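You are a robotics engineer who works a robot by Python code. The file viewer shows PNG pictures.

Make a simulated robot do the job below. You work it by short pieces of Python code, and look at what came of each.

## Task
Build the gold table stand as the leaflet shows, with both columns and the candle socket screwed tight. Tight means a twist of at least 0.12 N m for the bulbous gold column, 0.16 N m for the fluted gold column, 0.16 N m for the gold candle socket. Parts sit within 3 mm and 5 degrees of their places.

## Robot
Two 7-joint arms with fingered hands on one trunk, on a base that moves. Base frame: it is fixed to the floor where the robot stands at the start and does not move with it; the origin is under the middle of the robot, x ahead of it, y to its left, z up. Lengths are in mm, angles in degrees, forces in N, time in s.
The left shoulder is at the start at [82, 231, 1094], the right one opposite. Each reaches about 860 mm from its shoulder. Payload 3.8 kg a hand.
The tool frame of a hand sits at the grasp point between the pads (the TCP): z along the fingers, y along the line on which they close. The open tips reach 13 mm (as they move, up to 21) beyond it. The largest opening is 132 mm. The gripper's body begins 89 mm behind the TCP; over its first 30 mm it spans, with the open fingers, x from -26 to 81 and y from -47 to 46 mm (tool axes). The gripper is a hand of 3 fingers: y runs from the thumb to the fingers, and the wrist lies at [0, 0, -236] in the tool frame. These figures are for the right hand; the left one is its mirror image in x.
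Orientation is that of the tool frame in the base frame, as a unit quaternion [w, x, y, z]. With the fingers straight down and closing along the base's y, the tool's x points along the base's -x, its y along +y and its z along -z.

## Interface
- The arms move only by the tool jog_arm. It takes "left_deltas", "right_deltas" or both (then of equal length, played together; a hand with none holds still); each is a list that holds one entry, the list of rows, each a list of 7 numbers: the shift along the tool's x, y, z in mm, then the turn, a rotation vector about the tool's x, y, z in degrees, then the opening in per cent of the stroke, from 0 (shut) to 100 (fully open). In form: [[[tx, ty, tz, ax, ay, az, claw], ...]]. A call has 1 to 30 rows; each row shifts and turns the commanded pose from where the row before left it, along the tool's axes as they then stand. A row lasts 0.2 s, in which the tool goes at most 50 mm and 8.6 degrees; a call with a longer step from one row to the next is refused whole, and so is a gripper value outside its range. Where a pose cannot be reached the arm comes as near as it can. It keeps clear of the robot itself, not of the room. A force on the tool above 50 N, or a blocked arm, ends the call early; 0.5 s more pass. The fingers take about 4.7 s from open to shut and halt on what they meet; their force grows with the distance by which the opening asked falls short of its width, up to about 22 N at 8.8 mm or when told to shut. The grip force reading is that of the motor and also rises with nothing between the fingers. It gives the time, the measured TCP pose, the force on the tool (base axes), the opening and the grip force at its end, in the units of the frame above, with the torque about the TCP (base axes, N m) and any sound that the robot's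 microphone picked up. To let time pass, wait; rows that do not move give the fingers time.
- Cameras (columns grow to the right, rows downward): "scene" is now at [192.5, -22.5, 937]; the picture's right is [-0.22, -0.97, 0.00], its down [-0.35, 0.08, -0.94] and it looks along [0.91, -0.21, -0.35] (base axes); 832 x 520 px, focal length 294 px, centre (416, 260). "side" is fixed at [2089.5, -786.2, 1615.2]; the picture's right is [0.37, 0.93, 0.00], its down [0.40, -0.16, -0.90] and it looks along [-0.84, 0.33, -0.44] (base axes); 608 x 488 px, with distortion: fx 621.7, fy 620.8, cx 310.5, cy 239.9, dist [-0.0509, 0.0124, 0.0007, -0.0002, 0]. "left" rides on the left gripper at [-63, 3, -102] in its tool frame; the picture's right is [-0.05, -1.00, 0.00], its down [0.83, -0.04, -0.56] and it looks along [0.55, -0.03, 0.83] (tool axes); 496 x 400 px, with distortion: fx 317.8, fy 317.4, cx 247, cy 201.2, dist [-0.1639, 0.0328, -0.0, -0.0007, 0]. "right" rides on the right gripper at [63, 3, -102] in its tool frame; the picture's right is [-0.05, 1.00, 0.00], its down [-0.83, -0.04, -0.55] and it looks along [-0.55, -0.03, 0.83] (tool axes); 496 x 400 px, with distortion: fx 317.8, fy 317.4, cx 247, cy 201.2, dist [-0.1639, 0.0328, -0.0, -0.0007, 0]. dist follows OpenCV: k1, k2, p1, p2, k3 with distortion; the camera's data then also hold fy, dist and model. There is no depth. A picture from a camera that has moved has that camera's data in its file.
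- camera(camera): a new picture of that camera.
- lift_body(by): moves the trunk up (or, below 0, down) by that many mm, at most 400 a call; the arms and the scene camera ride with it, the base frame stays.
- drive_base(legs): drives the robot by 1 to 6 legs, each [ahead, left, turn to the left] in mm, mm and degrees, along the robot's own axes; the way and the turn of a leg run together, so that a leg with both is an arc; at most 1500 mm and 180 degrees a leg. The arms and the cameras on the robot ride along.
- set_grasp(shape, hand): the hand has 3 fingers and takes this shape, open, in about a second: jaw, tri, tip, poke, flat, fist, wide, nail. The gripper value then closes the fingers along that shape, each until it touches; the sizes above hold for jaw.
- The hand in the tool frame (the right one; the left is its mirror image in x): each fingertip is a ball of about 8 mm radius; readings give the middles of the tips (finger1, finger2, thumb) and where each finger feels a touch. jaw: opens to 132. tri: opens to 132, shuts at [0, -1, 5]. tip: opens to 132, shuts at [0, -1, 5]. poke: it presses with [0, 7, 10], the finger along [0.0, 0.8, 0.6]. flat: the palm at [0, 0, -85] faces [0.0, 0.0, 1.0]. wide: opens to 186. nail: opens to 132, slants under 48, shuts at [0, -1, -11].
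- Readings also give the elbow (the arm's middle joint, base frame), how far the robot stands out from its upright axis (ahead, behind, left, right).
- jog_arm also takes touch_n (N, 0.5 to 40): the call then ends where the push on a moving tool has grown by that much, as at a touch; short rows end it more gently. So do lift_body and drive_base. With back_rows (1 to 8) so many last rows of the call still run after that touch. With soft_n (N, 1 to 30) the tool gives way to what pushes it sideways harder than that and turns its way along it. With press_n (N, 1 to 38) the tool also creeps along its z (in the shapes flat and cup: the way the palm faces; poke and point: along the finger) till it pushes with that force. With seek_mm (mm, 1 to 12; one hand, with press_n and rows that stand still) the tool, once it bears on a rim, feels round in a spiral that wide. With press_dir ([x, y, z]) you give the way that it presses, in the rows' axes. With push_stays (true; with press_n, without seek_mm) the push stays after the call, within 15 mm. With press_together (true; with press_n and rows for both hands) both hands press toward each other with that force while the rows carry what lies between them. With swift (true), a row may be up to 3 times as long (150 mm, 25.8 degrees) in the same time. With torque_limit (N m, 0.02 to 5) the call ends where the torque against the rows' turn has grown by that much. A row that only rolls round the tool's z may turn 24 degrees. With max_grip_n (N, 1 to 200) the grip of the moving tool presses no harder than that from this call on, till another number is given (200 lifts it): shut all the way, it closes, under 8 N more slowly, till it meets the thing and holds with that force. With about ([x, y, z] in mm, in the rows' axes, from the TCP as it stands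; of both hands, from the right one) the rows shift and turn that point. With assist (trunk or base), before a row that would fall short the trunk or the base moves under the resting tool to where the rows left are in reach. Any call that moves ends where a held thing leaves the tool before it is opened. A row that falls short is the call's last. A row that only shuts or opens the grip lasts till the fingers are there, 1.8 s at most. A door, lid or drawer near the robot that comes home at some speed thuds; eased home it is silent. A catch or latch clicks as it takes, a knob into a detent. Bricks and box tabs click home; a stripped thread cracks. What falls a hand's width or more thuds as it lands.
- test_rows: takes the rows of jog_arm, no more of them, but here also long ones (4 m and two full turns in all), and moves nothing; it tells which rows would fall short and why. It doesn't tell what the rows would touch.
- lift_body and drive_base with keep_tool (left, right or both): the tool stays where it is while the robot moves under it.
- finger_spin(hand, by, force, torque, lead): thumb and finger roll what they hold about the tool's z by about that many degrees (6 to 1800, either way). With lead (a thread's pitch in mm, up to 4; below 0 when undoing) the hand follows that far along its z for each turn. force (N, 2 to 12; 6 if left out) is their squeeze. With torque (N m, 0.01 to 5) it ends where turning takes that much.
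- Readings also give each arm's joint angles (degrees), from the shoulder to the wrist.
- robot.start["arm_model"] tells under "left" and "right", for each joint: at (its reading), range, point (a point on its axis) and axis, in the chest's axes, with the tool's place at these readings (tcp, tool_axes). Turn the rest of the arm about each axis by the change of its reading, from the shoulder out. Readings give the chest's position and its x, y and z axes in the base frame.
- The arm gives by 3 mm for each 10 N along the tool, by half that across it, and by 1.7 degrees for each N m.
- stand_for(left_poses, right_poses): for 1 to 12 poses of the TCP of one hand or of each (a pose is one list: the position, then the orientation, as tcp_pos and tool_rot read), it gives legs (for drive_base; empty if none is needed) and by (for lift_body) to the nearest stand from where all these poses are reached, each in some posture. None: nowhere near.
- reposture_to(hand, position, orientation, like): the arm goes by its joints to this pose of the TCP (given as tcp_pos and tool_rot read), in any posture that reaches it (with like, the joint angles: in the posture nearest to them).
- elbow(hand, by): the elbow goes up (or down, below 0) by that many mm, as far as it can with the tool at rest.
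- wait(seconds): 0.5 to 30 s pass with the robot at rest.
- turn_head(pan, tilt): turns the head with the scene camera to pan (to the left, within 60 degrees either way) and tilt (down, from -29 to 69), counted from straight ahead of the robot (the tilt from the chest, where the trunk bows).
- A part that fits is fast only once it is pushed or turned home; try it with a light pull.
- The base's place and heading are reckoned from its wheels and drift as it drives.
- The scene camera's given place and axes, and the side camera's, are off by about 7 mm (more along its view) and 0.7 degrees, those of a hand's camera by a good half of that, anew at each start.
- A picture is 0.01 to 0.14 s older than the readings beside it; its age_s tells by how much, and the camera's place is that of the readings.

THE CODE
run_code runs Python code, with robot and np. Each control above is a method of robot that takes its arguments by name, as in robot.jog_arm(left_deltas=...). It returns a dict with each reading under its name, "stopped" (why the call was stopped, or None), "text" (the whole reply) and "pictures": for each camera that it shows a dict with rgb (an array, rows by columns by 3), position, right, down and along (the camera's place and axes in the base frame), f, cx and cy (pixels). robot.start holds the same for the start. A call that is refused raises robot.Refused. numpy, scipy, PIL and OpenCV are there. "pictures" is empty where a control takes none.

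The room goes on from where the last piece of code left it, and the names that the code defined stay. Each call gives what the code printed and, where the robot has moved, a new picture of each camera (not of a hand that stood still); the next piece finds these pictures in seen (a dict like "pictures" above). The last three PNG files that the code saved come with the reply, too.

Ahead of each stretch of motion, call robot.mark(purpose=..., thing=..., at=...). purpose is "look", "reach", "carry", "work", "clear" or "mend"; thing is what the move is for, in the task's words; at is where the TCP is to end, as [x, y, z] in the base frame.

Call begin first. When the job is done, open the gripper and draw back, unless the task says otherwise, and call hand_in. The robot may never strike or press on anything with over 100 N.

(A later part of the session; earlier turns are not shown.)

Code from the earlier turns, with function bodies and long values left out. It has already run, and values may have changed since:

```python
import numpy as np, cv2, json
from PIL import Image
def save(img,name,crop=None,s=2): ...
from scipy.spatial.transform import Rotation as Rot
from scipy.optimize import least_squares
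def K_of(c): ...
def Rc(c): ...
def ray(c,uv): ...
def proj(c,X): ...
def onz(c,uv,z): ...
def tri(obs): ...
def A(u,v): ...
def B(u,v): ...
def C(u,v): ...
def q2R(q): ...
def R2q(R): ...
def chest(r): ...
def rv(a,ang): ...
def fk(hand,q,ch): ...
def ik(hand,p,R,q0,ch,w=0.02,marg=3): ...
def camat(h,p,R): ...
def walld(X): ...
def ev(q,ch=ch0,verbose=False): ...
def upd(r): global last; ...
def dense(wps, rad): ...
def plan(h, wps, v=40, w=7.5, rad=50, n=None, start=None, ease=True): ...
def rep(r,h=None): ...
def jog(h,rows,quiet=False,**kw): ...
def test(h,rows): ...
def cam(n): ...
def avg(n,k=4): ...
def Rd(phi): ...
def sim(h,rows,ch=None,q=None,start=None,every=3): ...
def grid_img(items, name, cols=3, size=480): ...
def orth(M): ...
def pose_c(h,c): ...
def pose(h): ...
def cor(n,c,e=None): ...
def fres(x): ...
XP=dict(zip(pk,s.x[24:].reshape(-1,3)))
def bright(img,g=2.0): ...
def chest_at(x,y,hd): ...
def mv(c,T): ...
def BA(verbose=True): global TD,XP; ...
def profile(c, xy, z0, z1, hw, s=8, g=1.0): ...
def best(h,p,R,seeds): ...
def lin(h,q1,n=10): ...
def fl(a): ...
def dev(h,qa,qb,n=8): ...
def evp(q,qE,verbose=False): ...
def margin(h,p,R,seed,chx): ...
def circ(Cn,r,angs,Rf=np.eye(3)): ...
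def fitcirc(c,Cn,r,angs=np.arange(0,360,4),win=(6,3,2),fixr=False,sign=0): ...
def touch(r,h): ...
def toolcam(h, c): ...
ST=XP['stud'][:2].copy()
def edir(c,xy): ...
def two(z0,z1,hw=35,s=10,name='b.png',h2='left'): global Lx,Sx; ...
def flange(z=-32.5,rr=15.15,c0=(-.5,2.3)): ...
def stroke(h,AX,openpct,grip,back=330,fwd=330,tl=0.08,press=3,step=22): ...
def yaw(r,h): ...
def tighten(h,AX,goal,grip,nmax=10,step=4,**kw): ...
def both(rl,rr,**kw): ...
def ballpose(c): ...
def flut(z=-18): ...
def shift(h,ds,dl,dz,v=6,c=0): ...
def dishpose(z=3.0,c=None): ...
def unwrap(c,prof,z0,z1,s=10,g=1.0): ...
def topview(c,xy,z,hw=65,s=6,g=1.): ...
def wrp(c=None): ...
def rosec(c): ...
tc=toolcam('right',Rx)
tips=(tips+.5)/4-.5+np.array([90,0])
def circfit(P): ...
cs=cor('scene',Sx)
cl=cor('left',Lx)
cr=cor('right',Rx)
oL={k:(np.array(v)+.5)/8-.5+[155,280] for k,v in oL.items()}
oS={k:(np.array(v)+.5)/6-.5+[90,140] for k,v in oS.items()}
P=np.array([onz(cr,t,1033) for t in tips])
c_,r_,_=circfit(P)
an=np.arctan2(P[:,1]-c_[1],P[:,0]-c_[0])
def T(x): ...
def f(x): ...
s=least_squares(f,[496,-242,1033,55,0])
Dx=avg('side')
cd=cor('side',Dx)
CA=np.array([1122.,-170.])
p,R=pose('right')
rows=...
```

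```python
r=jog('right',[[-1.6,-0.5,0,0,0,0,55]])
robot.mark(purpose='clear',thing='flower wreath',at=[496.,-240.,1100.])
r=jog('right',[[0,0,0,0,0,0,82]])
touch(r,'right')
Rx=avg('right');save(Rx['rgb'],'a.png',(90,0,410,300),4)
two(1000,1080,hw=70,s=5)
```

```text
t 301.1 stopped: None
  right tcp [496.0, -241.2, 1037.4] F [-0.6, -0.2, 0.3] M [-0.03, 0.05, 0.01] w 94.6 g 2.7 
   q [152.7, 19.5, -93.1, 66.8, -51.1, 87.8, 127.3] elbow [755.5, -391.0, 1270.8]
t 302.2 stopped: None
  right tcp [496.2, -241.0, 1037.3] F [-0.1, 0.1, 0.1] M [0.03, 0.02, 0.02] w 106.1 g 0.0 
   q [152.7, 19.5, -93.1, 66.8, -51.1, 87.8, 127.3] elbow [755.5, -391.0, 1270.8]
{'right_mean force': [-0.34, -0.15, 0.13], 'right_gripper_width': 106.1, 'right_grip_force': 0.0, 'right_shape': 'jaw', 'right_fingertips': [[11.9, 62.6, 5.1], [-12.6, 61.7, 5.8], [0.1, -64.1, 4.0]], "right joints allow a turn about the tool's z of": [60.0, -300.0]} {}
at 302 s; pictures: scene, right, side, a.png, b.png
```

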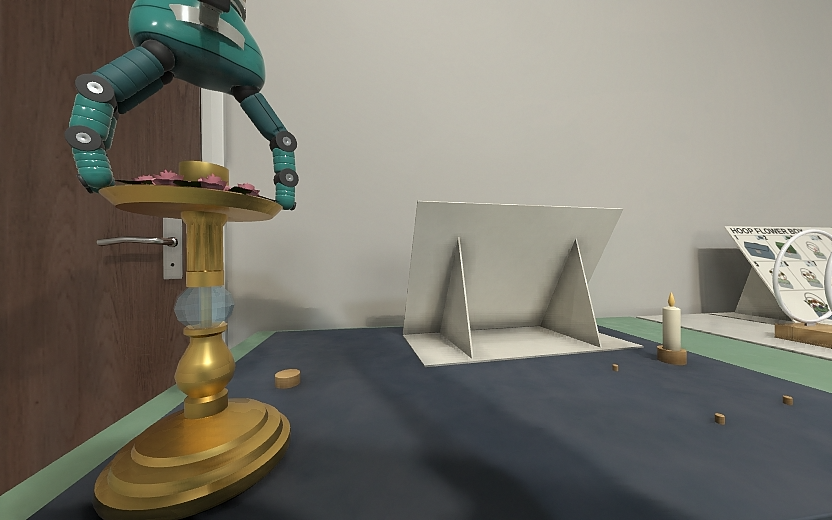

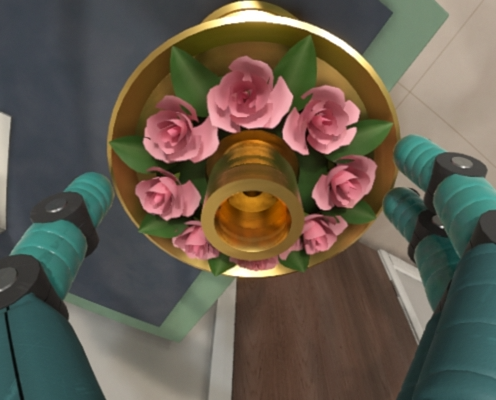

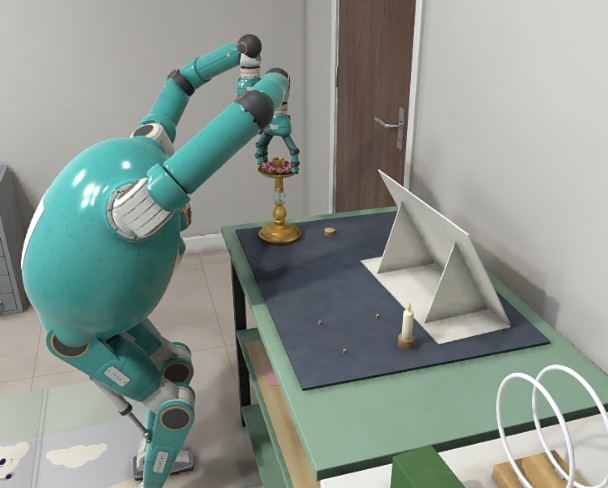

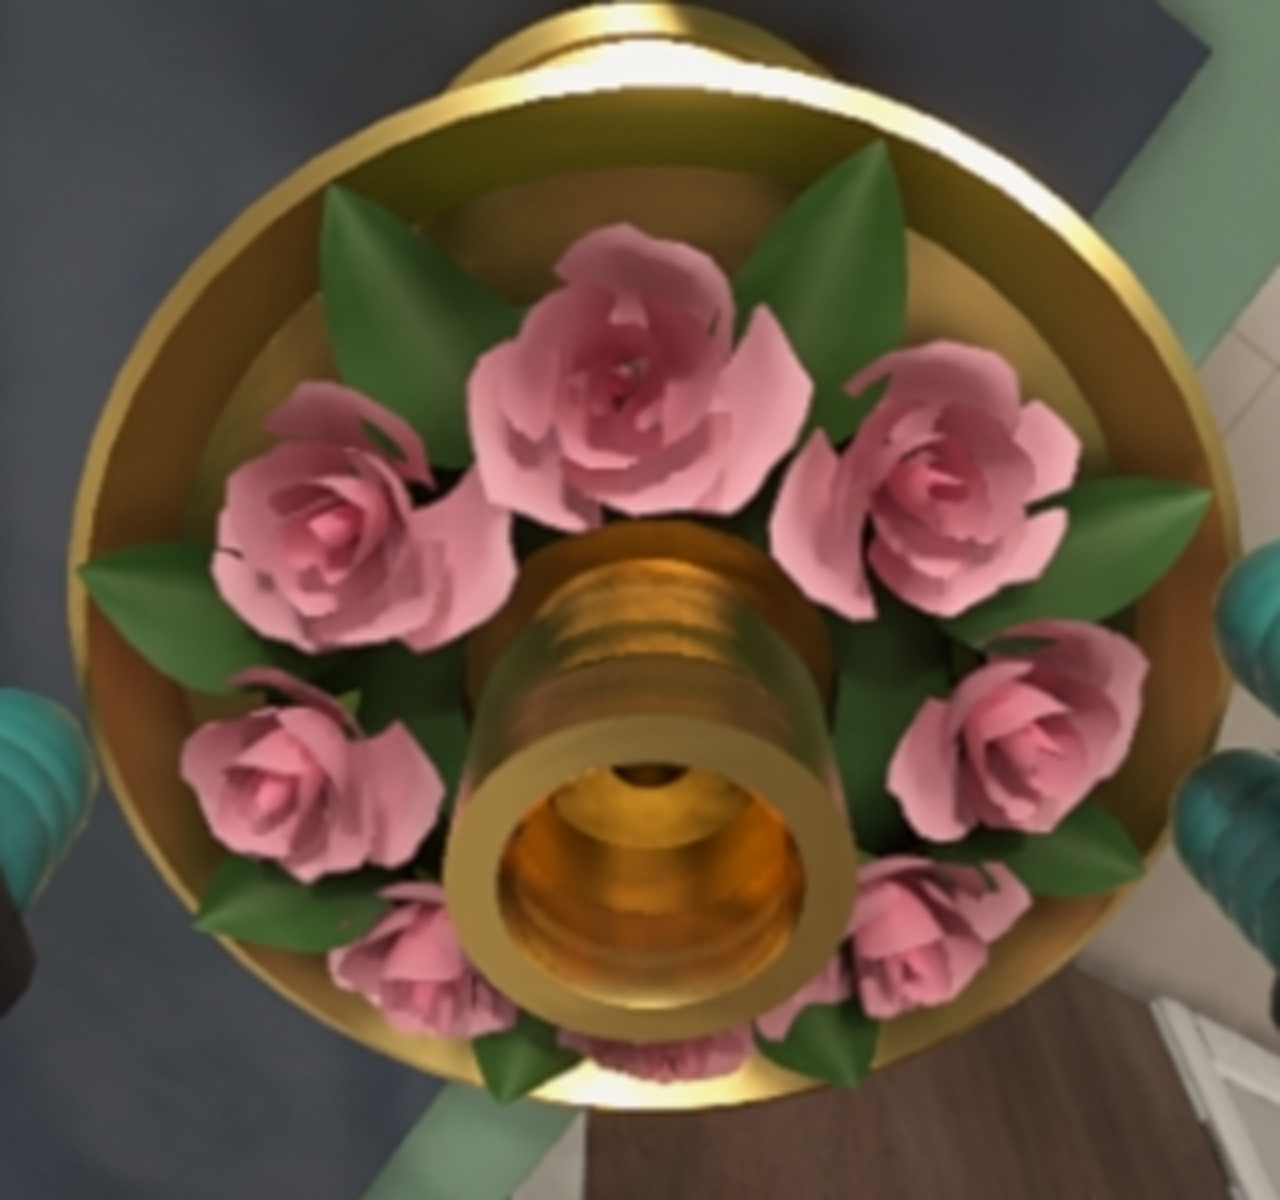

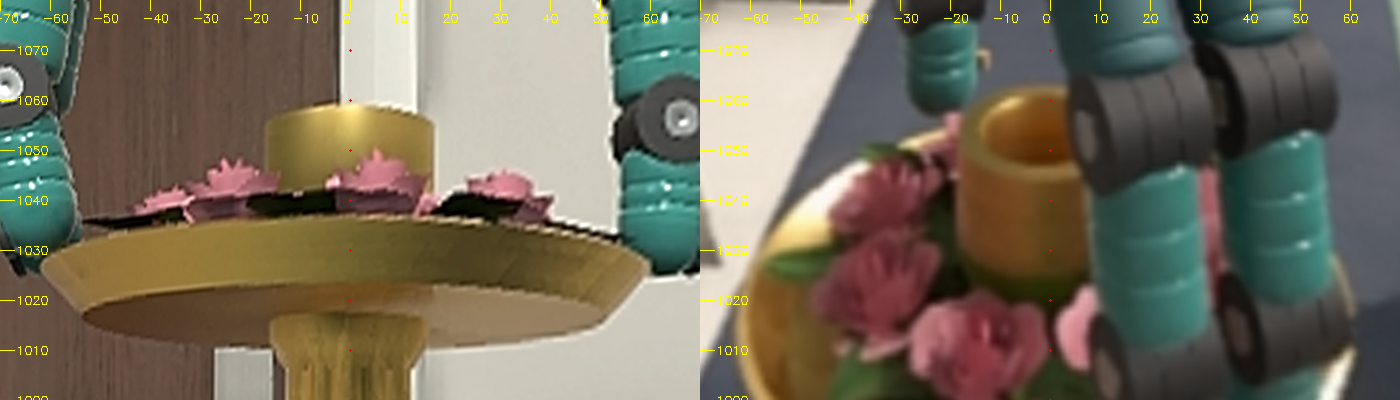

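```python
tc=toolcam('right',Rx)
tips=np.array([(332,183),(881,139),(1213,491),(1145,872),(857,1089),(505,1102),(194,928),(78,572)],float);tips=(tips+.5)/4-.5+np.array([90,0])
best=min((circfit(np.array([onz(tc,t,zt) for t in tips]))+(zt,) for zt in np.arange(2,10,.1)),key=lambda o:abs(o[1]-56.06));print(best)
ds=[fitcirc(tc,[-1,1.5,zt],59.5,angs=np.r_[-110:111:3,170:190:3],win=(4,2,2))[:3] for zt in (9,10,11,12)]
for d in ds: print(d)
d=min(ds,key=lambda o:abs(o[1]-59.5));off=best[0]-d[0][:2];print('offset',off)
if np.linalg.norm(off)<2:
    p,R=pose('right')
    rows=plan('right',[((p[0],p[1],1112),None,82),((1000,-215,1050),Rd(-85),48),((1123.8,-170,1010),Rd(-90),40),((1123.8,-170,935),Rd(-90),40)],v=42,rad=33)
    r=jog('right',rows[:2],quiet=True) if False else None
    robot.mark(purpose='reach',thing='candle',at=[1123.8,-170.,872.])
    r=jog('right',rows)
    Rx=avg('right');Sx=avg('scene');Dx=avg('side')
    Image.fromarray(np.hstack([profile(cor('scene',Sx),CA,800,980,60,s=4,g=1.1),profile(cor('side',Dx),CA,800,980,60,s=4)])).save('b.png')
    save(Rx['rgb'],'a.png',(150,60,350,280),5)
```

```text
(array([0.27, 1.45]), np.float64(56.04980799514926), np.float64(0.2715245889387209), np.float64(5.3000000000000025))
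(array([0.66, 1.95, 9.  ]), np.float64(58.41676271772013), 0.25122938092246017)
(array([ 0.09,  1.95, 10.  ]), np.float64(58.94921089004594), 0.303227372927918)
(array([-0.48,  1.93, 11.  ]), np.float64(59.47932700931365), 0.2620768885038361)
(array([-1.06,  1.93, 12.  ]), np.float64(60.02156584695922), 0.2493255523045661)
offset [ 0.75 -0.48]
t 306.7 stopped: None
  right tcp [1124.2, -169.7, 935.2] F [0.0, -0.6, 0.5] M [0.0, -0.01, 0.02] w 51.9 g 0.0 
   q [126.4, 72.2, -106.6, 51.1, -64.9, 87.2, 81.3] elbow [1052.3, -458.8, 1175.3]
at 307 s; pictures: scene, right, side, b.png, a.png
```

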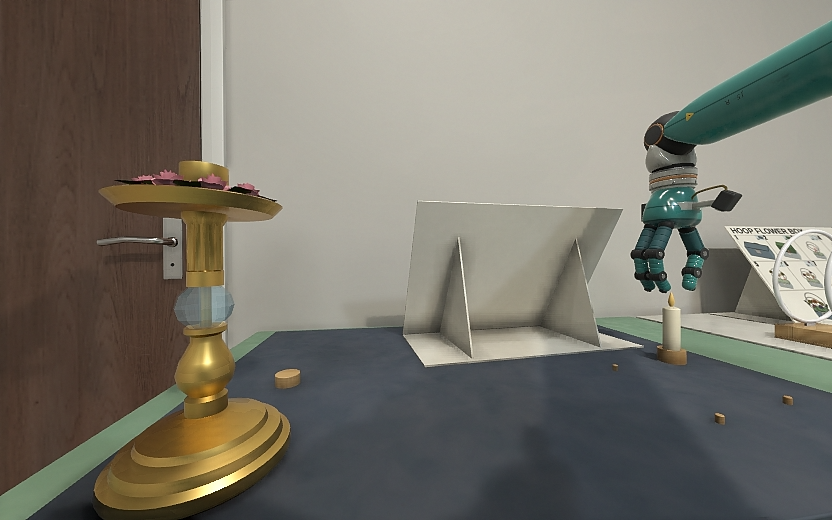

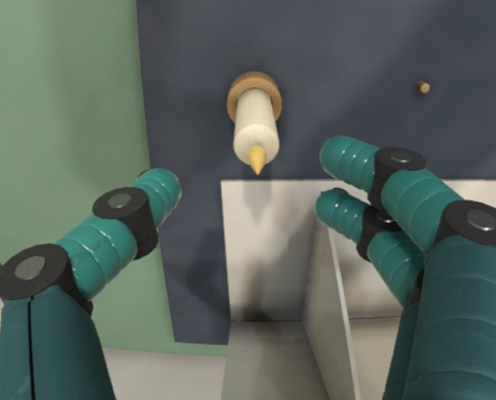

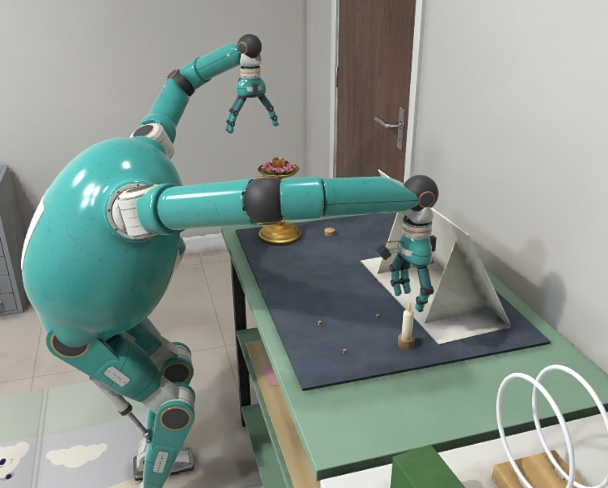

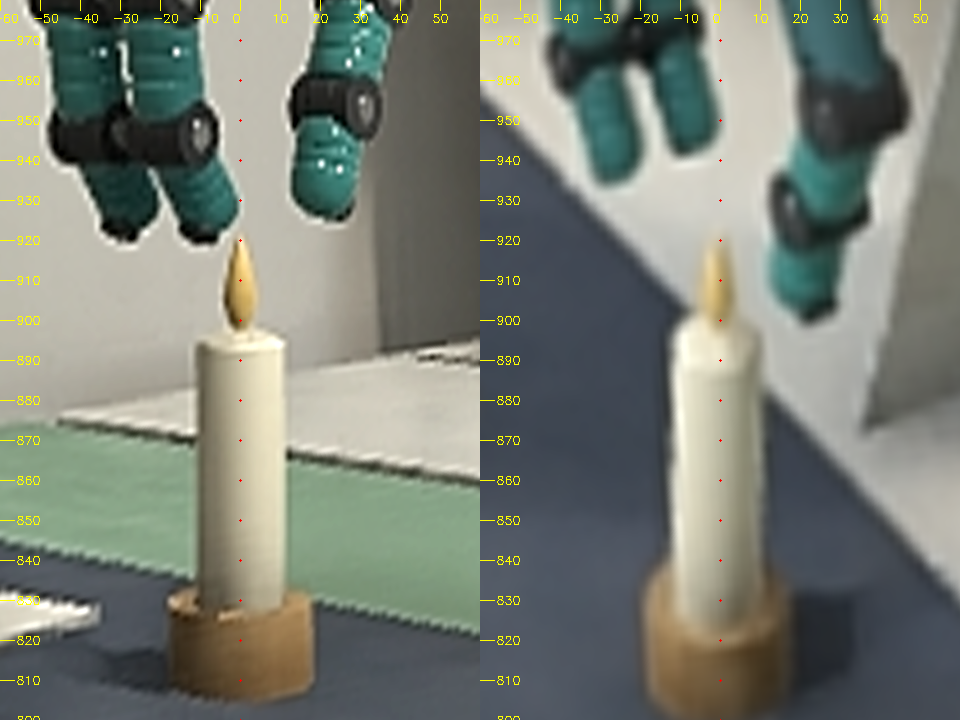

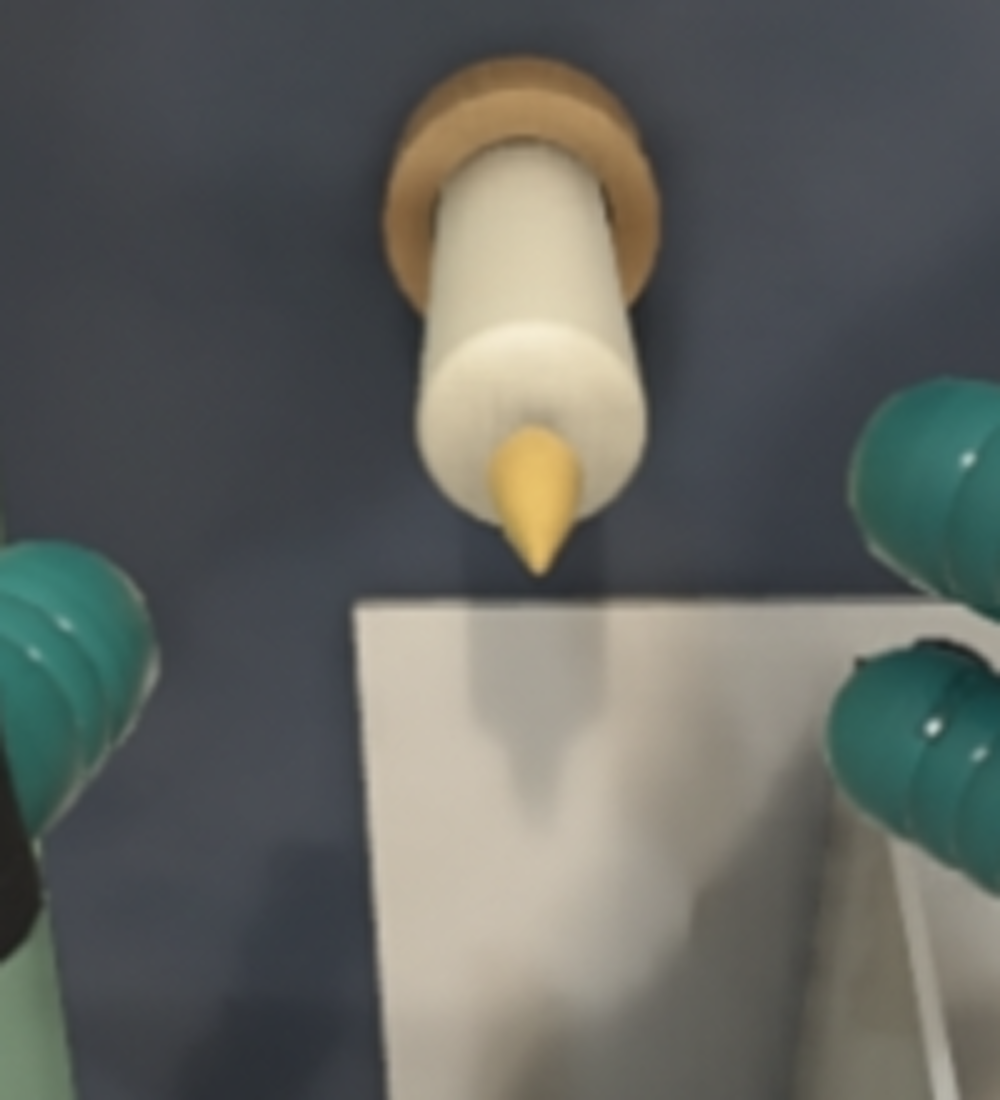

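```python
tc=toolcam('right',Rx);p,R=pose('right');print(p,R,pose_c('right',Rx)[0])
px=lambda x,y:(np.array([x,y])+.5)/5-.5+[150,60]
print('flame',onz(tc,px(539,577),p[2]-922.5))
for zz in (894,895,896):
    c0=onz(tc,px(532,425),p[2]-zz);print(zz,fitcirc(tc,c0,11,angs=np.r_[-140:141:5],win=(2,1.5,1.5))[:3])
c0=onz(tc,px(523,218),p[2]-830);print(fitcirc(tc,c0,18,angs=np.r_[-125:126:5],win=(2,1.5,1.5))[:3])
cr=cor('right',Rx);print(onz(cr,px(539,577),922.5))
print(r['right_fingertips'])
```

```text
[1124.38 -168.21  935.26] [[-0. -1. -0.]
 [-1.  0.  0.]
 [-0.  0. -1.]] [1124.38 -168.21  935.26]
flame [-1.11  3.47 12.76]
894 (array([-0.73,  3.35, 41.26]), np.float64(11.03843982096191), 0.15803148922617885)
895 (array([-0.28,  3.35, 40.26]), np.float64(10.96304405144849), 0.14821307021451535)
896 (array([ 0.17,  3.35, 39.26]), np.float64(10.882826363089562), 0.15929492854791782)
(array([ -0.43,   3.19, 105.26]), np.float64(18.16971166070983), 0.13382749074304284)
[1120.89 -167.07  922.5 ]
[[11.6, 34.0, 4.7], [-11.8, 34.0, 4.6], [0.6, -34.9, 4.3]]
at 307 s; pictures: none, as the robot has not moved
```

```python
tg=p+R@np.array([-0.6,1.5,0])+np.array([0,0,-63])
r=jog('right',plan('right',[(tg,None,26)],v=20,start=(p,R)))
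Rx=avg('right');tc=toolcam('right',Rx);p,R=pose('right')
for zz in (893,894,895,896):
    print(zz,fitcirc(tc,[0,1.8,p[2]-zz],11,angs=np.r_[-130:131:5],win=(6,3,2))[:3])
print(fitcirc(tc,[0,1.8,p[2]-830],18,angs=np.r_[-115:116:5],win=(4,2,1.5))[:3])
save(Rx['rgb'],'a.png',(150,80,350,330),4)
```

```text
t 308.1 stopped: None
  right tcp [1122.4, -169.3, 871.4] F [-0.7, -0.3, 0.2] M [-0.01, 0.0, 0.04] w 33.2 g 0.1 
   q [120.0, 72.0, -106.2, 54.3, -64.9, 79.9, 82.7] elbow [1060.0, -458.4, 1145.0]
893 (array([ -1.07,   1.99, -20.41]), np.float64(11.300502480474641), 0.2567979538900182)
894 (array([ -0.27,   2.  , -21.41]), np.float64(11.163717779532396), 0.28247209870030965)
895 (array([  0.53,   2.01, -22.41]), np.float64(11.022913079645665), 0.2779013415478989)
896 (array([  1.34,   2.02, -23.41]), np.float64(10.877858420842129), 0.25417146819835656)
(array([ 0.39,  1.82, 42.59]), np.float64(18.132093123840846), 0.14425281369231469)
at 308 s; pictures: scene, right, side, a.png
```

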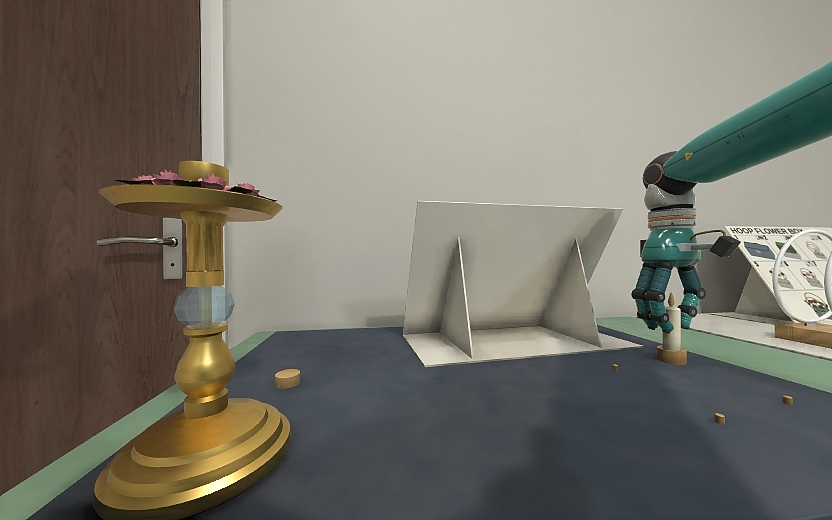

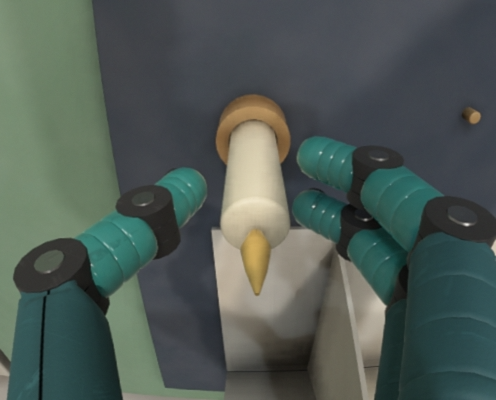

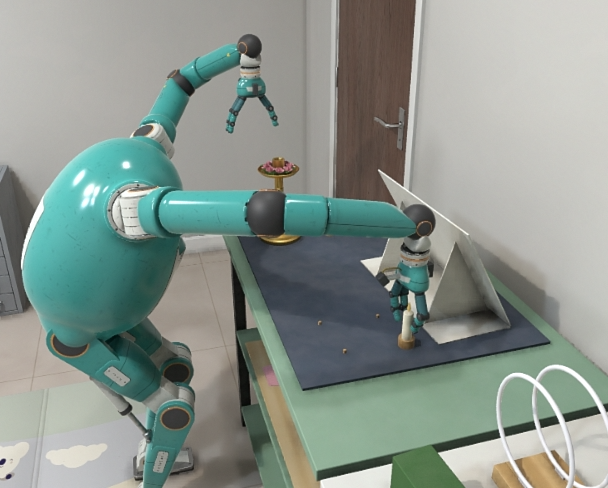

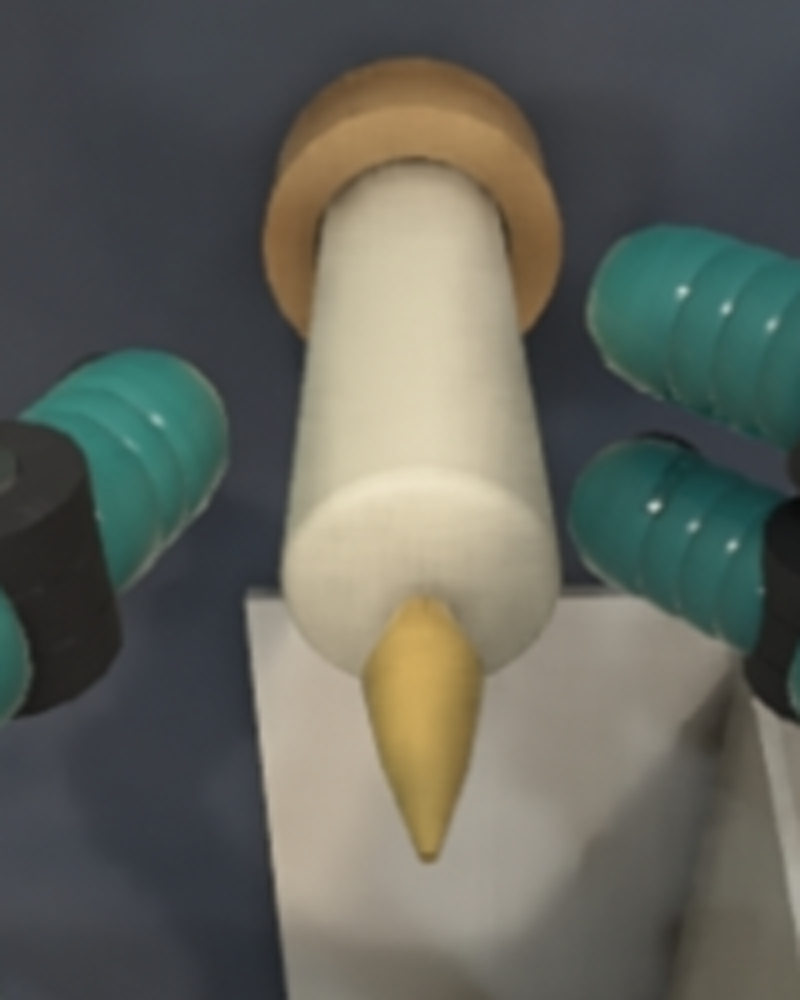

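```python
r=jog('right',[[0,0,0,0,0,0,0]]*2,max_grip_n=4)
touch(r,'right')
Rx=avg('right');tc=toolcam('right',Rx)
print(fitcirc(tc,[0,1.8,-22.4],11,angs=np.r_[-130:131:5],win=(6,3,2))[:3])
print(fitcirc(tc,[0,1.8,42.6],18,angs=np.r_[-85:86:5],win=(4,2,1.5))[:3])
save(Rx['rgb'],'a.png',(150,80,350,330),4)
```

```text
t 309.8 stopped: None
  right tcp [1122.5, -169.4, 871.3] F [-0.3, 0.6, -0.1] M [-0.03, 0.0, 0.01] w 12.8 g 3.3 
   q [120.0, 72.0, -106.2, 54.3, -64.9, 79.9, 82.7] elbow [1060.0, -458.4, 1145.0]
{'right_mean force': [0.07, -0.1, -0.16], 'right_gripper_width': 12.8, 'right_grip_force': 3.3, 'right_shape': 'jaw', 'right_fingertips': [[12.3, 16.7, 5.1], [-11.1, 15.3, 5.8], [0.3, -15.2, 3.8]], 'right_touch': [[6.4, 11.7, 5.5], [-6.3, 10.7, 4.8], [-0.1, -8.1, 4.5]], "right joints allow a turn about the tool's z of": [90.0, -250.0]} {}
(array([  0.83,   3.62, -22.4 ]), np.float64(11.09703182028514), 0.30844167085242963)
(array([ 0.45,  1.89, 42.6 ]), np.float64(18.15222723761444), 0.2435427964111232)
at 310 s; pictures: scene, right, side, a.png
```

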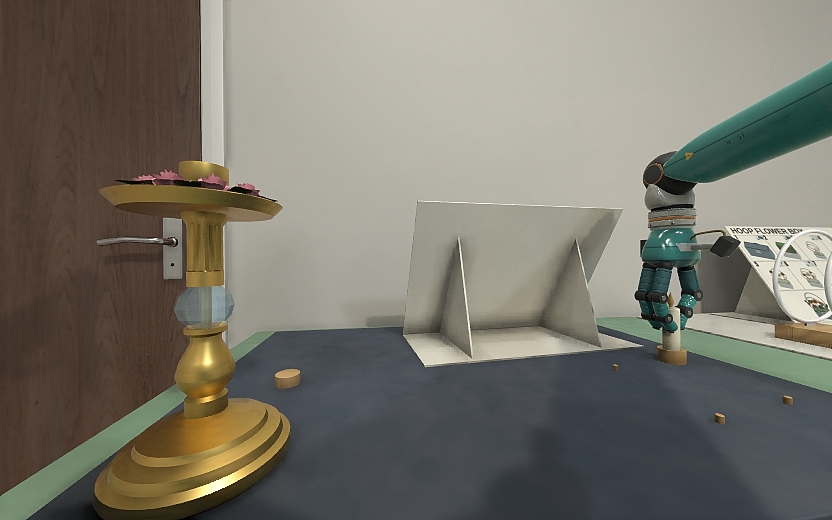

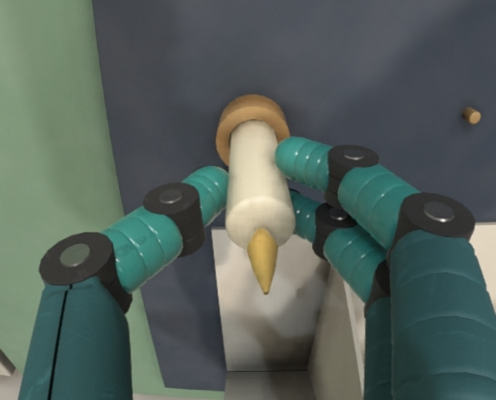

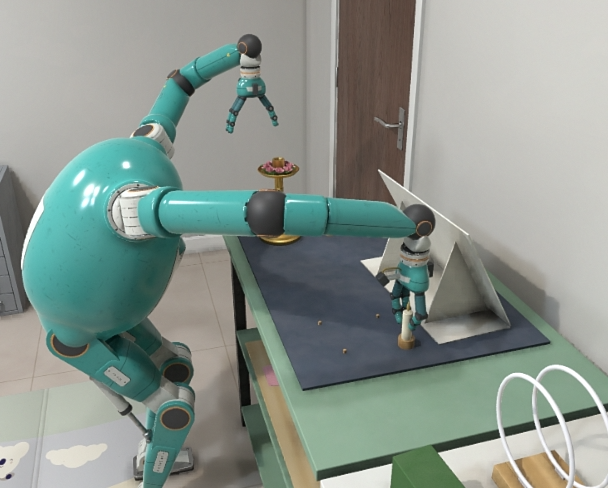

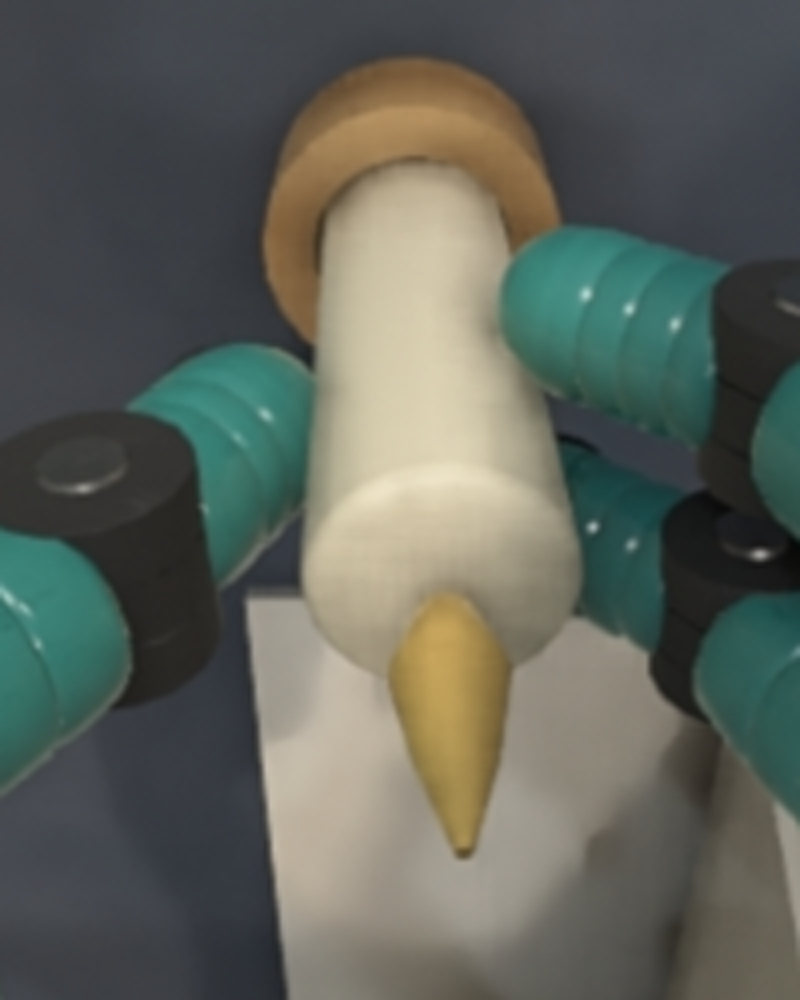

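```python
robot.mark(purpose='carry',thing='candle',at=[499.,-240.,1092.])
r=jog('right',[[0,0,-d,0,0,0,0] for d in (3,6,8,10,12)])
touch(r,'right')
Rx=avg('right');tc=toolcam('right',Rx);Sx=avg('scene');Dx=avg('side')
print(fitcirc(tc,[0.8,3.6,-22.4],11,angs=np.r_[-130:131:5],win=(6,3,2))[:3])
Image.fromarray(np.hstack([profile(cor('scene',Sx),CA,800,980,50,s=5,g=1.1),profile(cor('side',Dx),CA,800,980,50,s=5)])).save('b.png')
save(Rx['rgb'],'a.png',(150,80,350,330),4)
p,R=pose('right')
for ph in (-90,-70,-62):
    rows=plan('right',[((p[0],p[1]-5,965),None,0),((700,-238,1132),Rd(ph),0),((499,-240,1132),Rd(ph),0)],v=36,rad=50)
    print(ph,len(rows),robot.test_rows(right_deltas=[rows])['text'])
```

```text
t 311.2 stopped: None
  right tcp [1123.3, -167.6, 910.8] F [-0.7, 0.3, -0.2] M [-0.01, 0.01, -0.02] w 13.4 g 3.5 
   q [123.6, 72.4, -105.4, 52.9, -65.5, 84.6, 82.3] elbow [1056.6, -460.2, 1163.8]
{'right_gripper_width': 13.4, 'right_grip_force': 3.5, 'right_shape': 'jaw', 'right_fingertips': [[12.3, 16.7, 5.1], [-11.1, 15.3, 5.8], [0.3, -15.2, 3.8]], 'right_touch': [[6.9, 11.2, 4.9], [-5.9, 9.8, 5.6], [0.5, -8.3, 4.2]], "right joints allow a turn about the tool's z of": [90.0, -250.0]} {}
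(array([  0.55,   3.55, -22.4 ]), np.float64(11.07240536791556), 0.42611723753991376)
-90 21 every row is in reach
right fingertips at the last pose, as now bent (base frame): [[484.0, -253.0, 1125.0], [486.0, -229.0, 1124.0], [516.0, -241.0, 1126.0]]
-70 21 every row is in reach
right fingertips at the last pose, as now bent (base frame): [[489.0, -258.0, 1124.0], [483.0, -235.0, 1123.0], [515.0, -236.0, 1125.0]]
-62 21 every row is in reach
right fingertips at the last pose, as now bent (base frame): [[492.0, -259.0, 1125.0], [482.0, -237.0, 1124.0], [514.0, -234.0, 1126.0]]
at 311 s; pictures: scene, right, side, b.png, a.png
```

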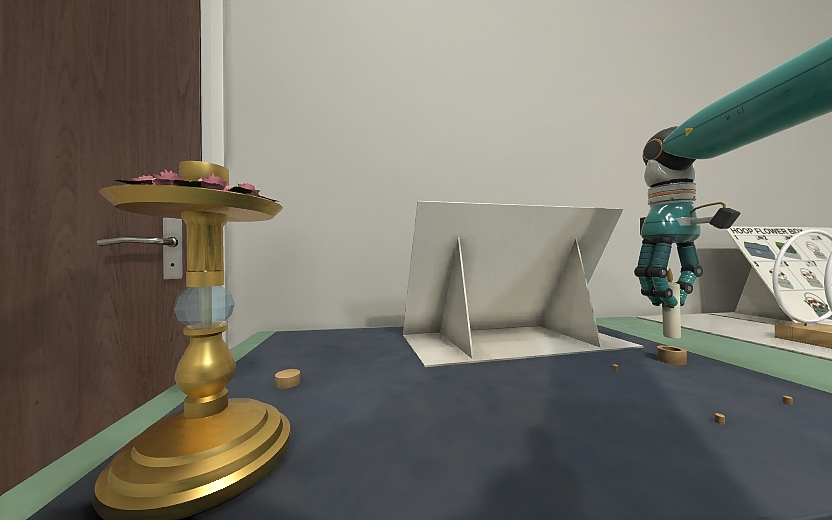

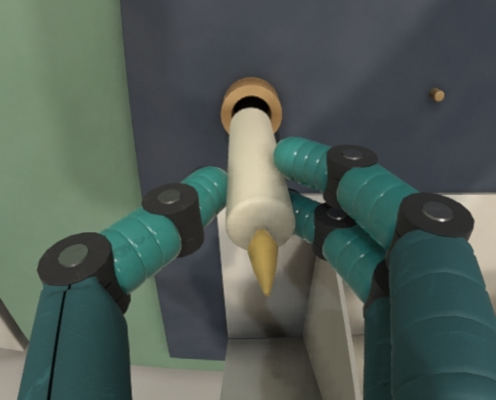

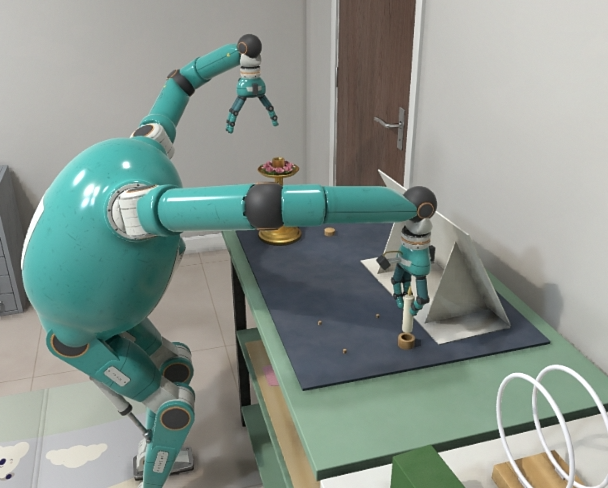

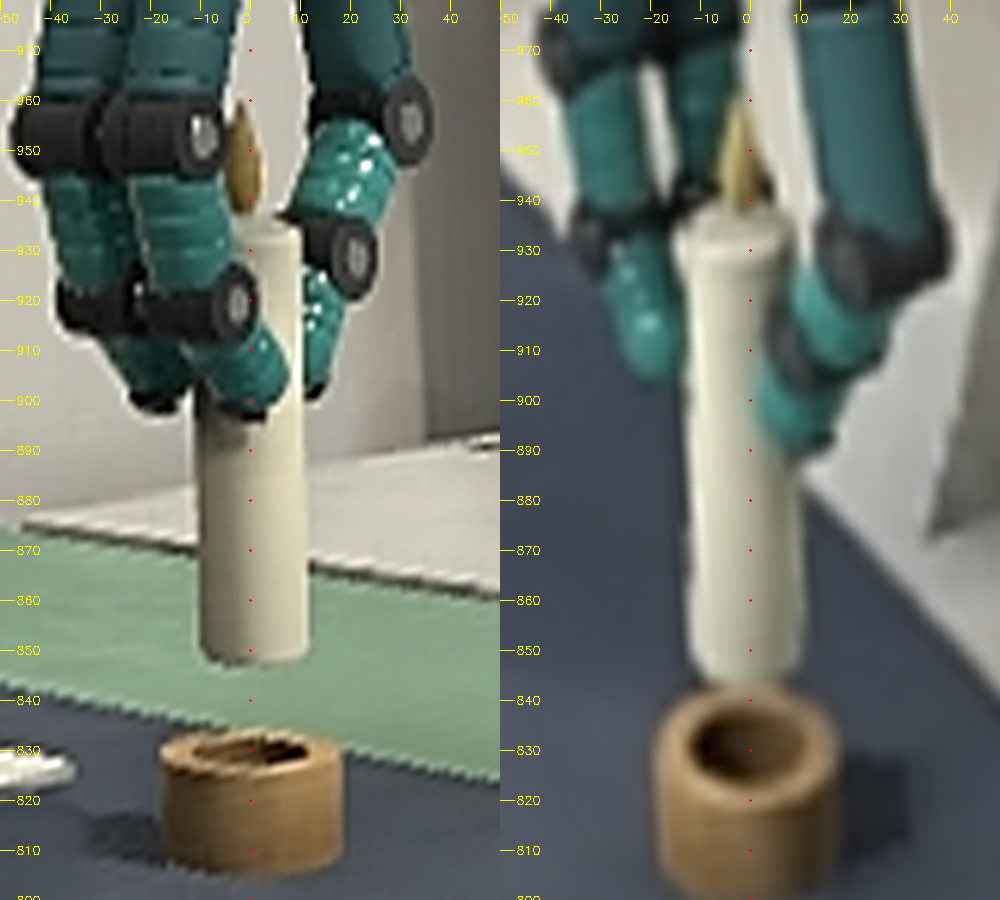

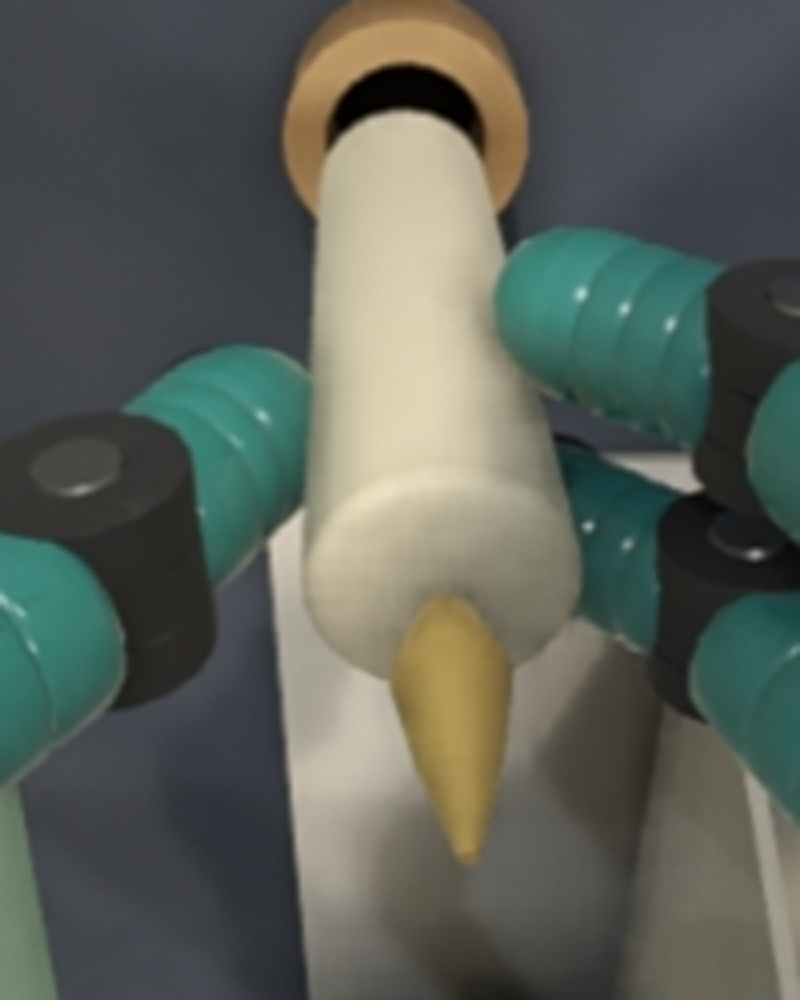

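```python
ob=fitcirc(tc,[0.5,1,61.5],11,angs=np.r_[-70:71:5],win=(3,2,1.5),fixr=True);print(ob[:3])
top=np.array([0.55,3.55,-22.4]);bot=ob[0];ax=(bot-top)/np.linalg.norm(bot-top);print(ax)
ax_=np.array([0,ax[1],ax[2]]);ax_/=np.linalg.norm(ax_)
Rf=Rot.from_rotvec(np.cross(ax_,[0,0,1])).as_matrix()
Rt=Rd(-90)@Rf;print(Rt@ax)
tg=np.array([496.6,-241.0,1069.5])-Rt@bot;print(tg)
rows=plan('right',[((p[0],p[1]-5,955),None,0),((690,-238,tg[2]+2),Rt,0),(tg,Rt,0)],v=34,rad=50)
print(len(rows),robot.test_rows(right_deltas=[rows])['text'])
r=jog('right',rows)
touch(r,'right')
two(1030,1110,hw=30,s=10)
```

```text
(array([ 1.03,  0.75, 61.5 ]), 11, 0.17174561071963382)
[ 0.01 -0.03  1.  ]
[ 0.   -0.01 -1.  ]
[ 499.4  -239.97 1130.94]
22 every row is in reach
right fingertips at the last pose, as now bent (base frame): [[484.0, -253.0, 1124.0], [486.0, -229.0, 1123.0], [516.0, -241.0, 1124.0]]
t 316.0 stopped: None
  right tcp [502.6, -240.3, 1128.1] F [0.2, -0.2, 0.3] M [-0.01, -0.01, 0.06] w 13.4 g 3.9 
   q [159.3, 19.1, -92.3, 54.2, -45.4, 97.6, 148.3] elbow [743.2, -412.6, 1299.1]
{'right_gripper_width': 13.4, 'right_grip_force': 3.9, 'right_shape': 'jaw', 'right_fingertips': [[12.3, 16.7, 5.1], [-11.1, 15.3, 5.8], [0.3, -15.2, 3.8]], 'right_touch': [[7.2, 11.9, 4.9], [-6.1, 9.9, 3.9], [0.1, -8.2, 3.9]], "right joints allow a turn about the tool's z of": [30.0, -330.0]} {}
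at 316 s; pictures: scene, right, side, b.png
```

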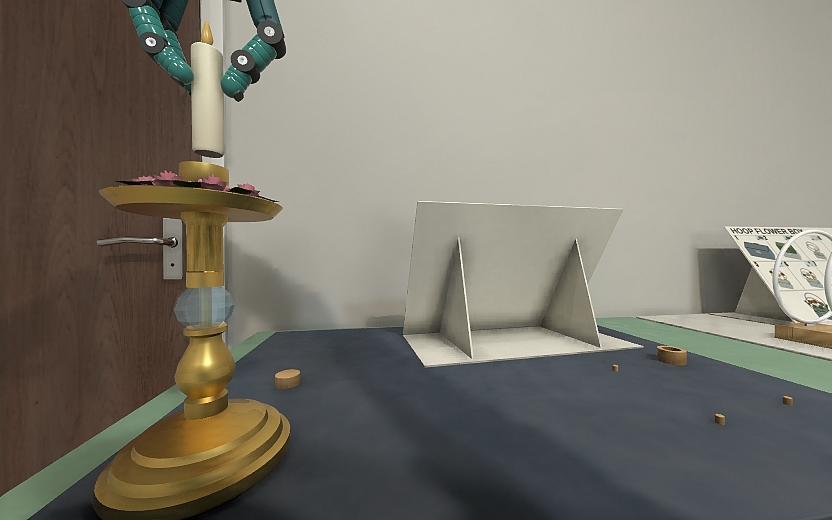

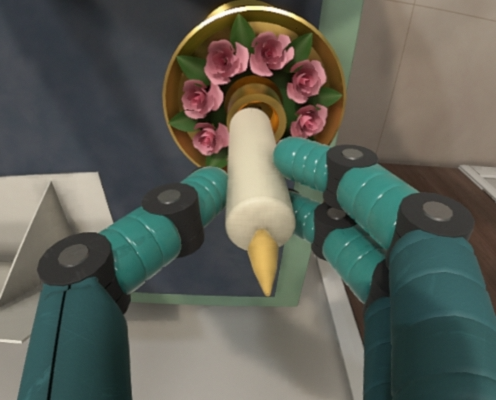

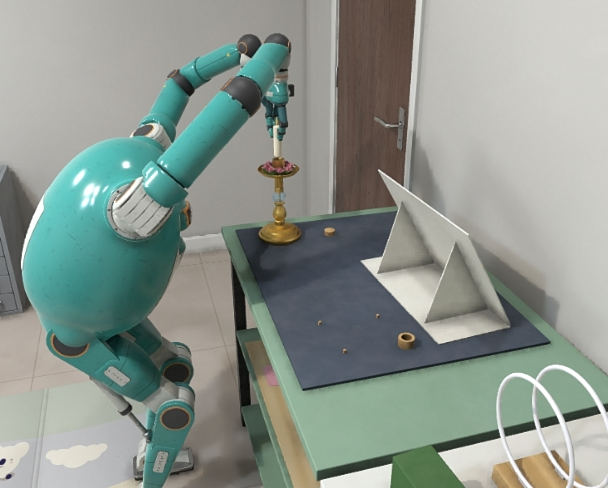

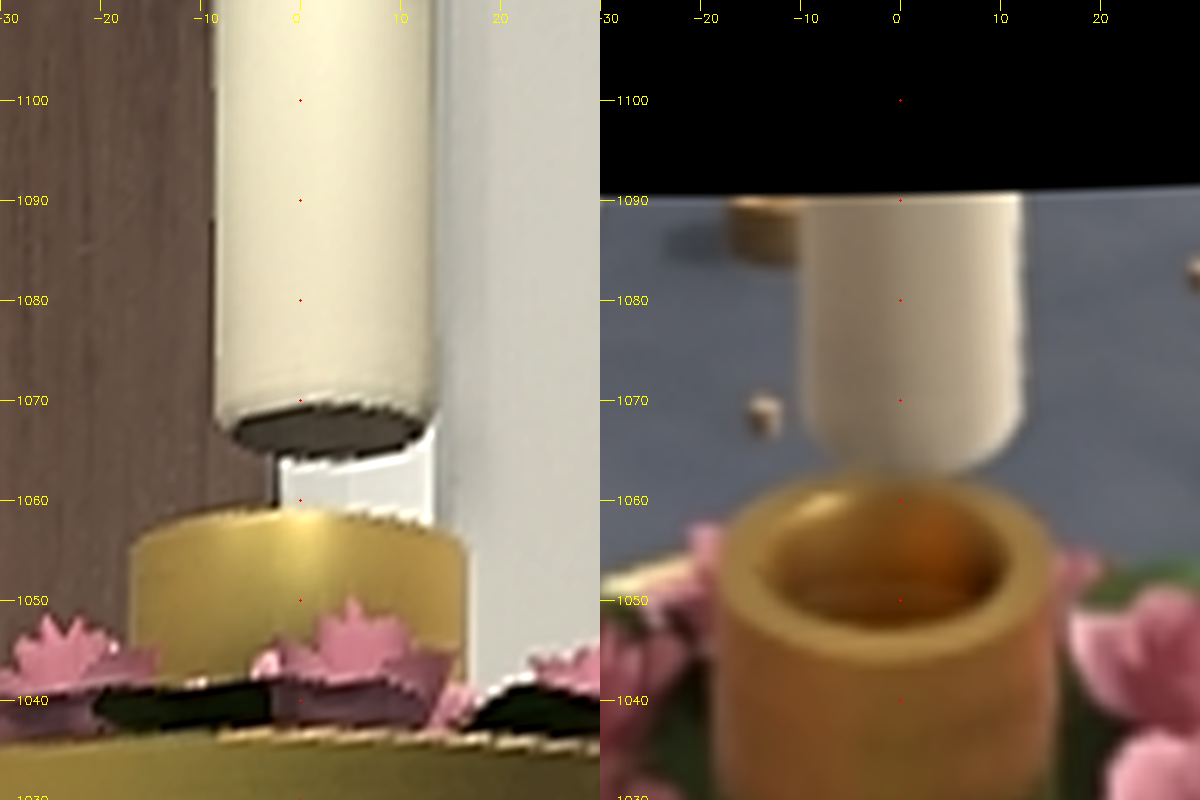

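```python
r=shift('right',2.7,2.75,8,v=5,c=0)
two(1030,1110,hw=30,s=10)
```

```text
offset [ 3.86 -2.55]
t 316.8 stopped: None
  right tcp [497.8, -239.1, 1120.8] F [0.3, 0.2, 0.4] M [-0.06, -0.05, 0.01] w 13.4 g 3.8 
   q [158.7, 18.4, -92.5, 54.0, -45.7, 96.9, 148.3] elbow [742.2, -409.5, 1293.1]
at 317 s; pictures: scene, right, side, b.png
```

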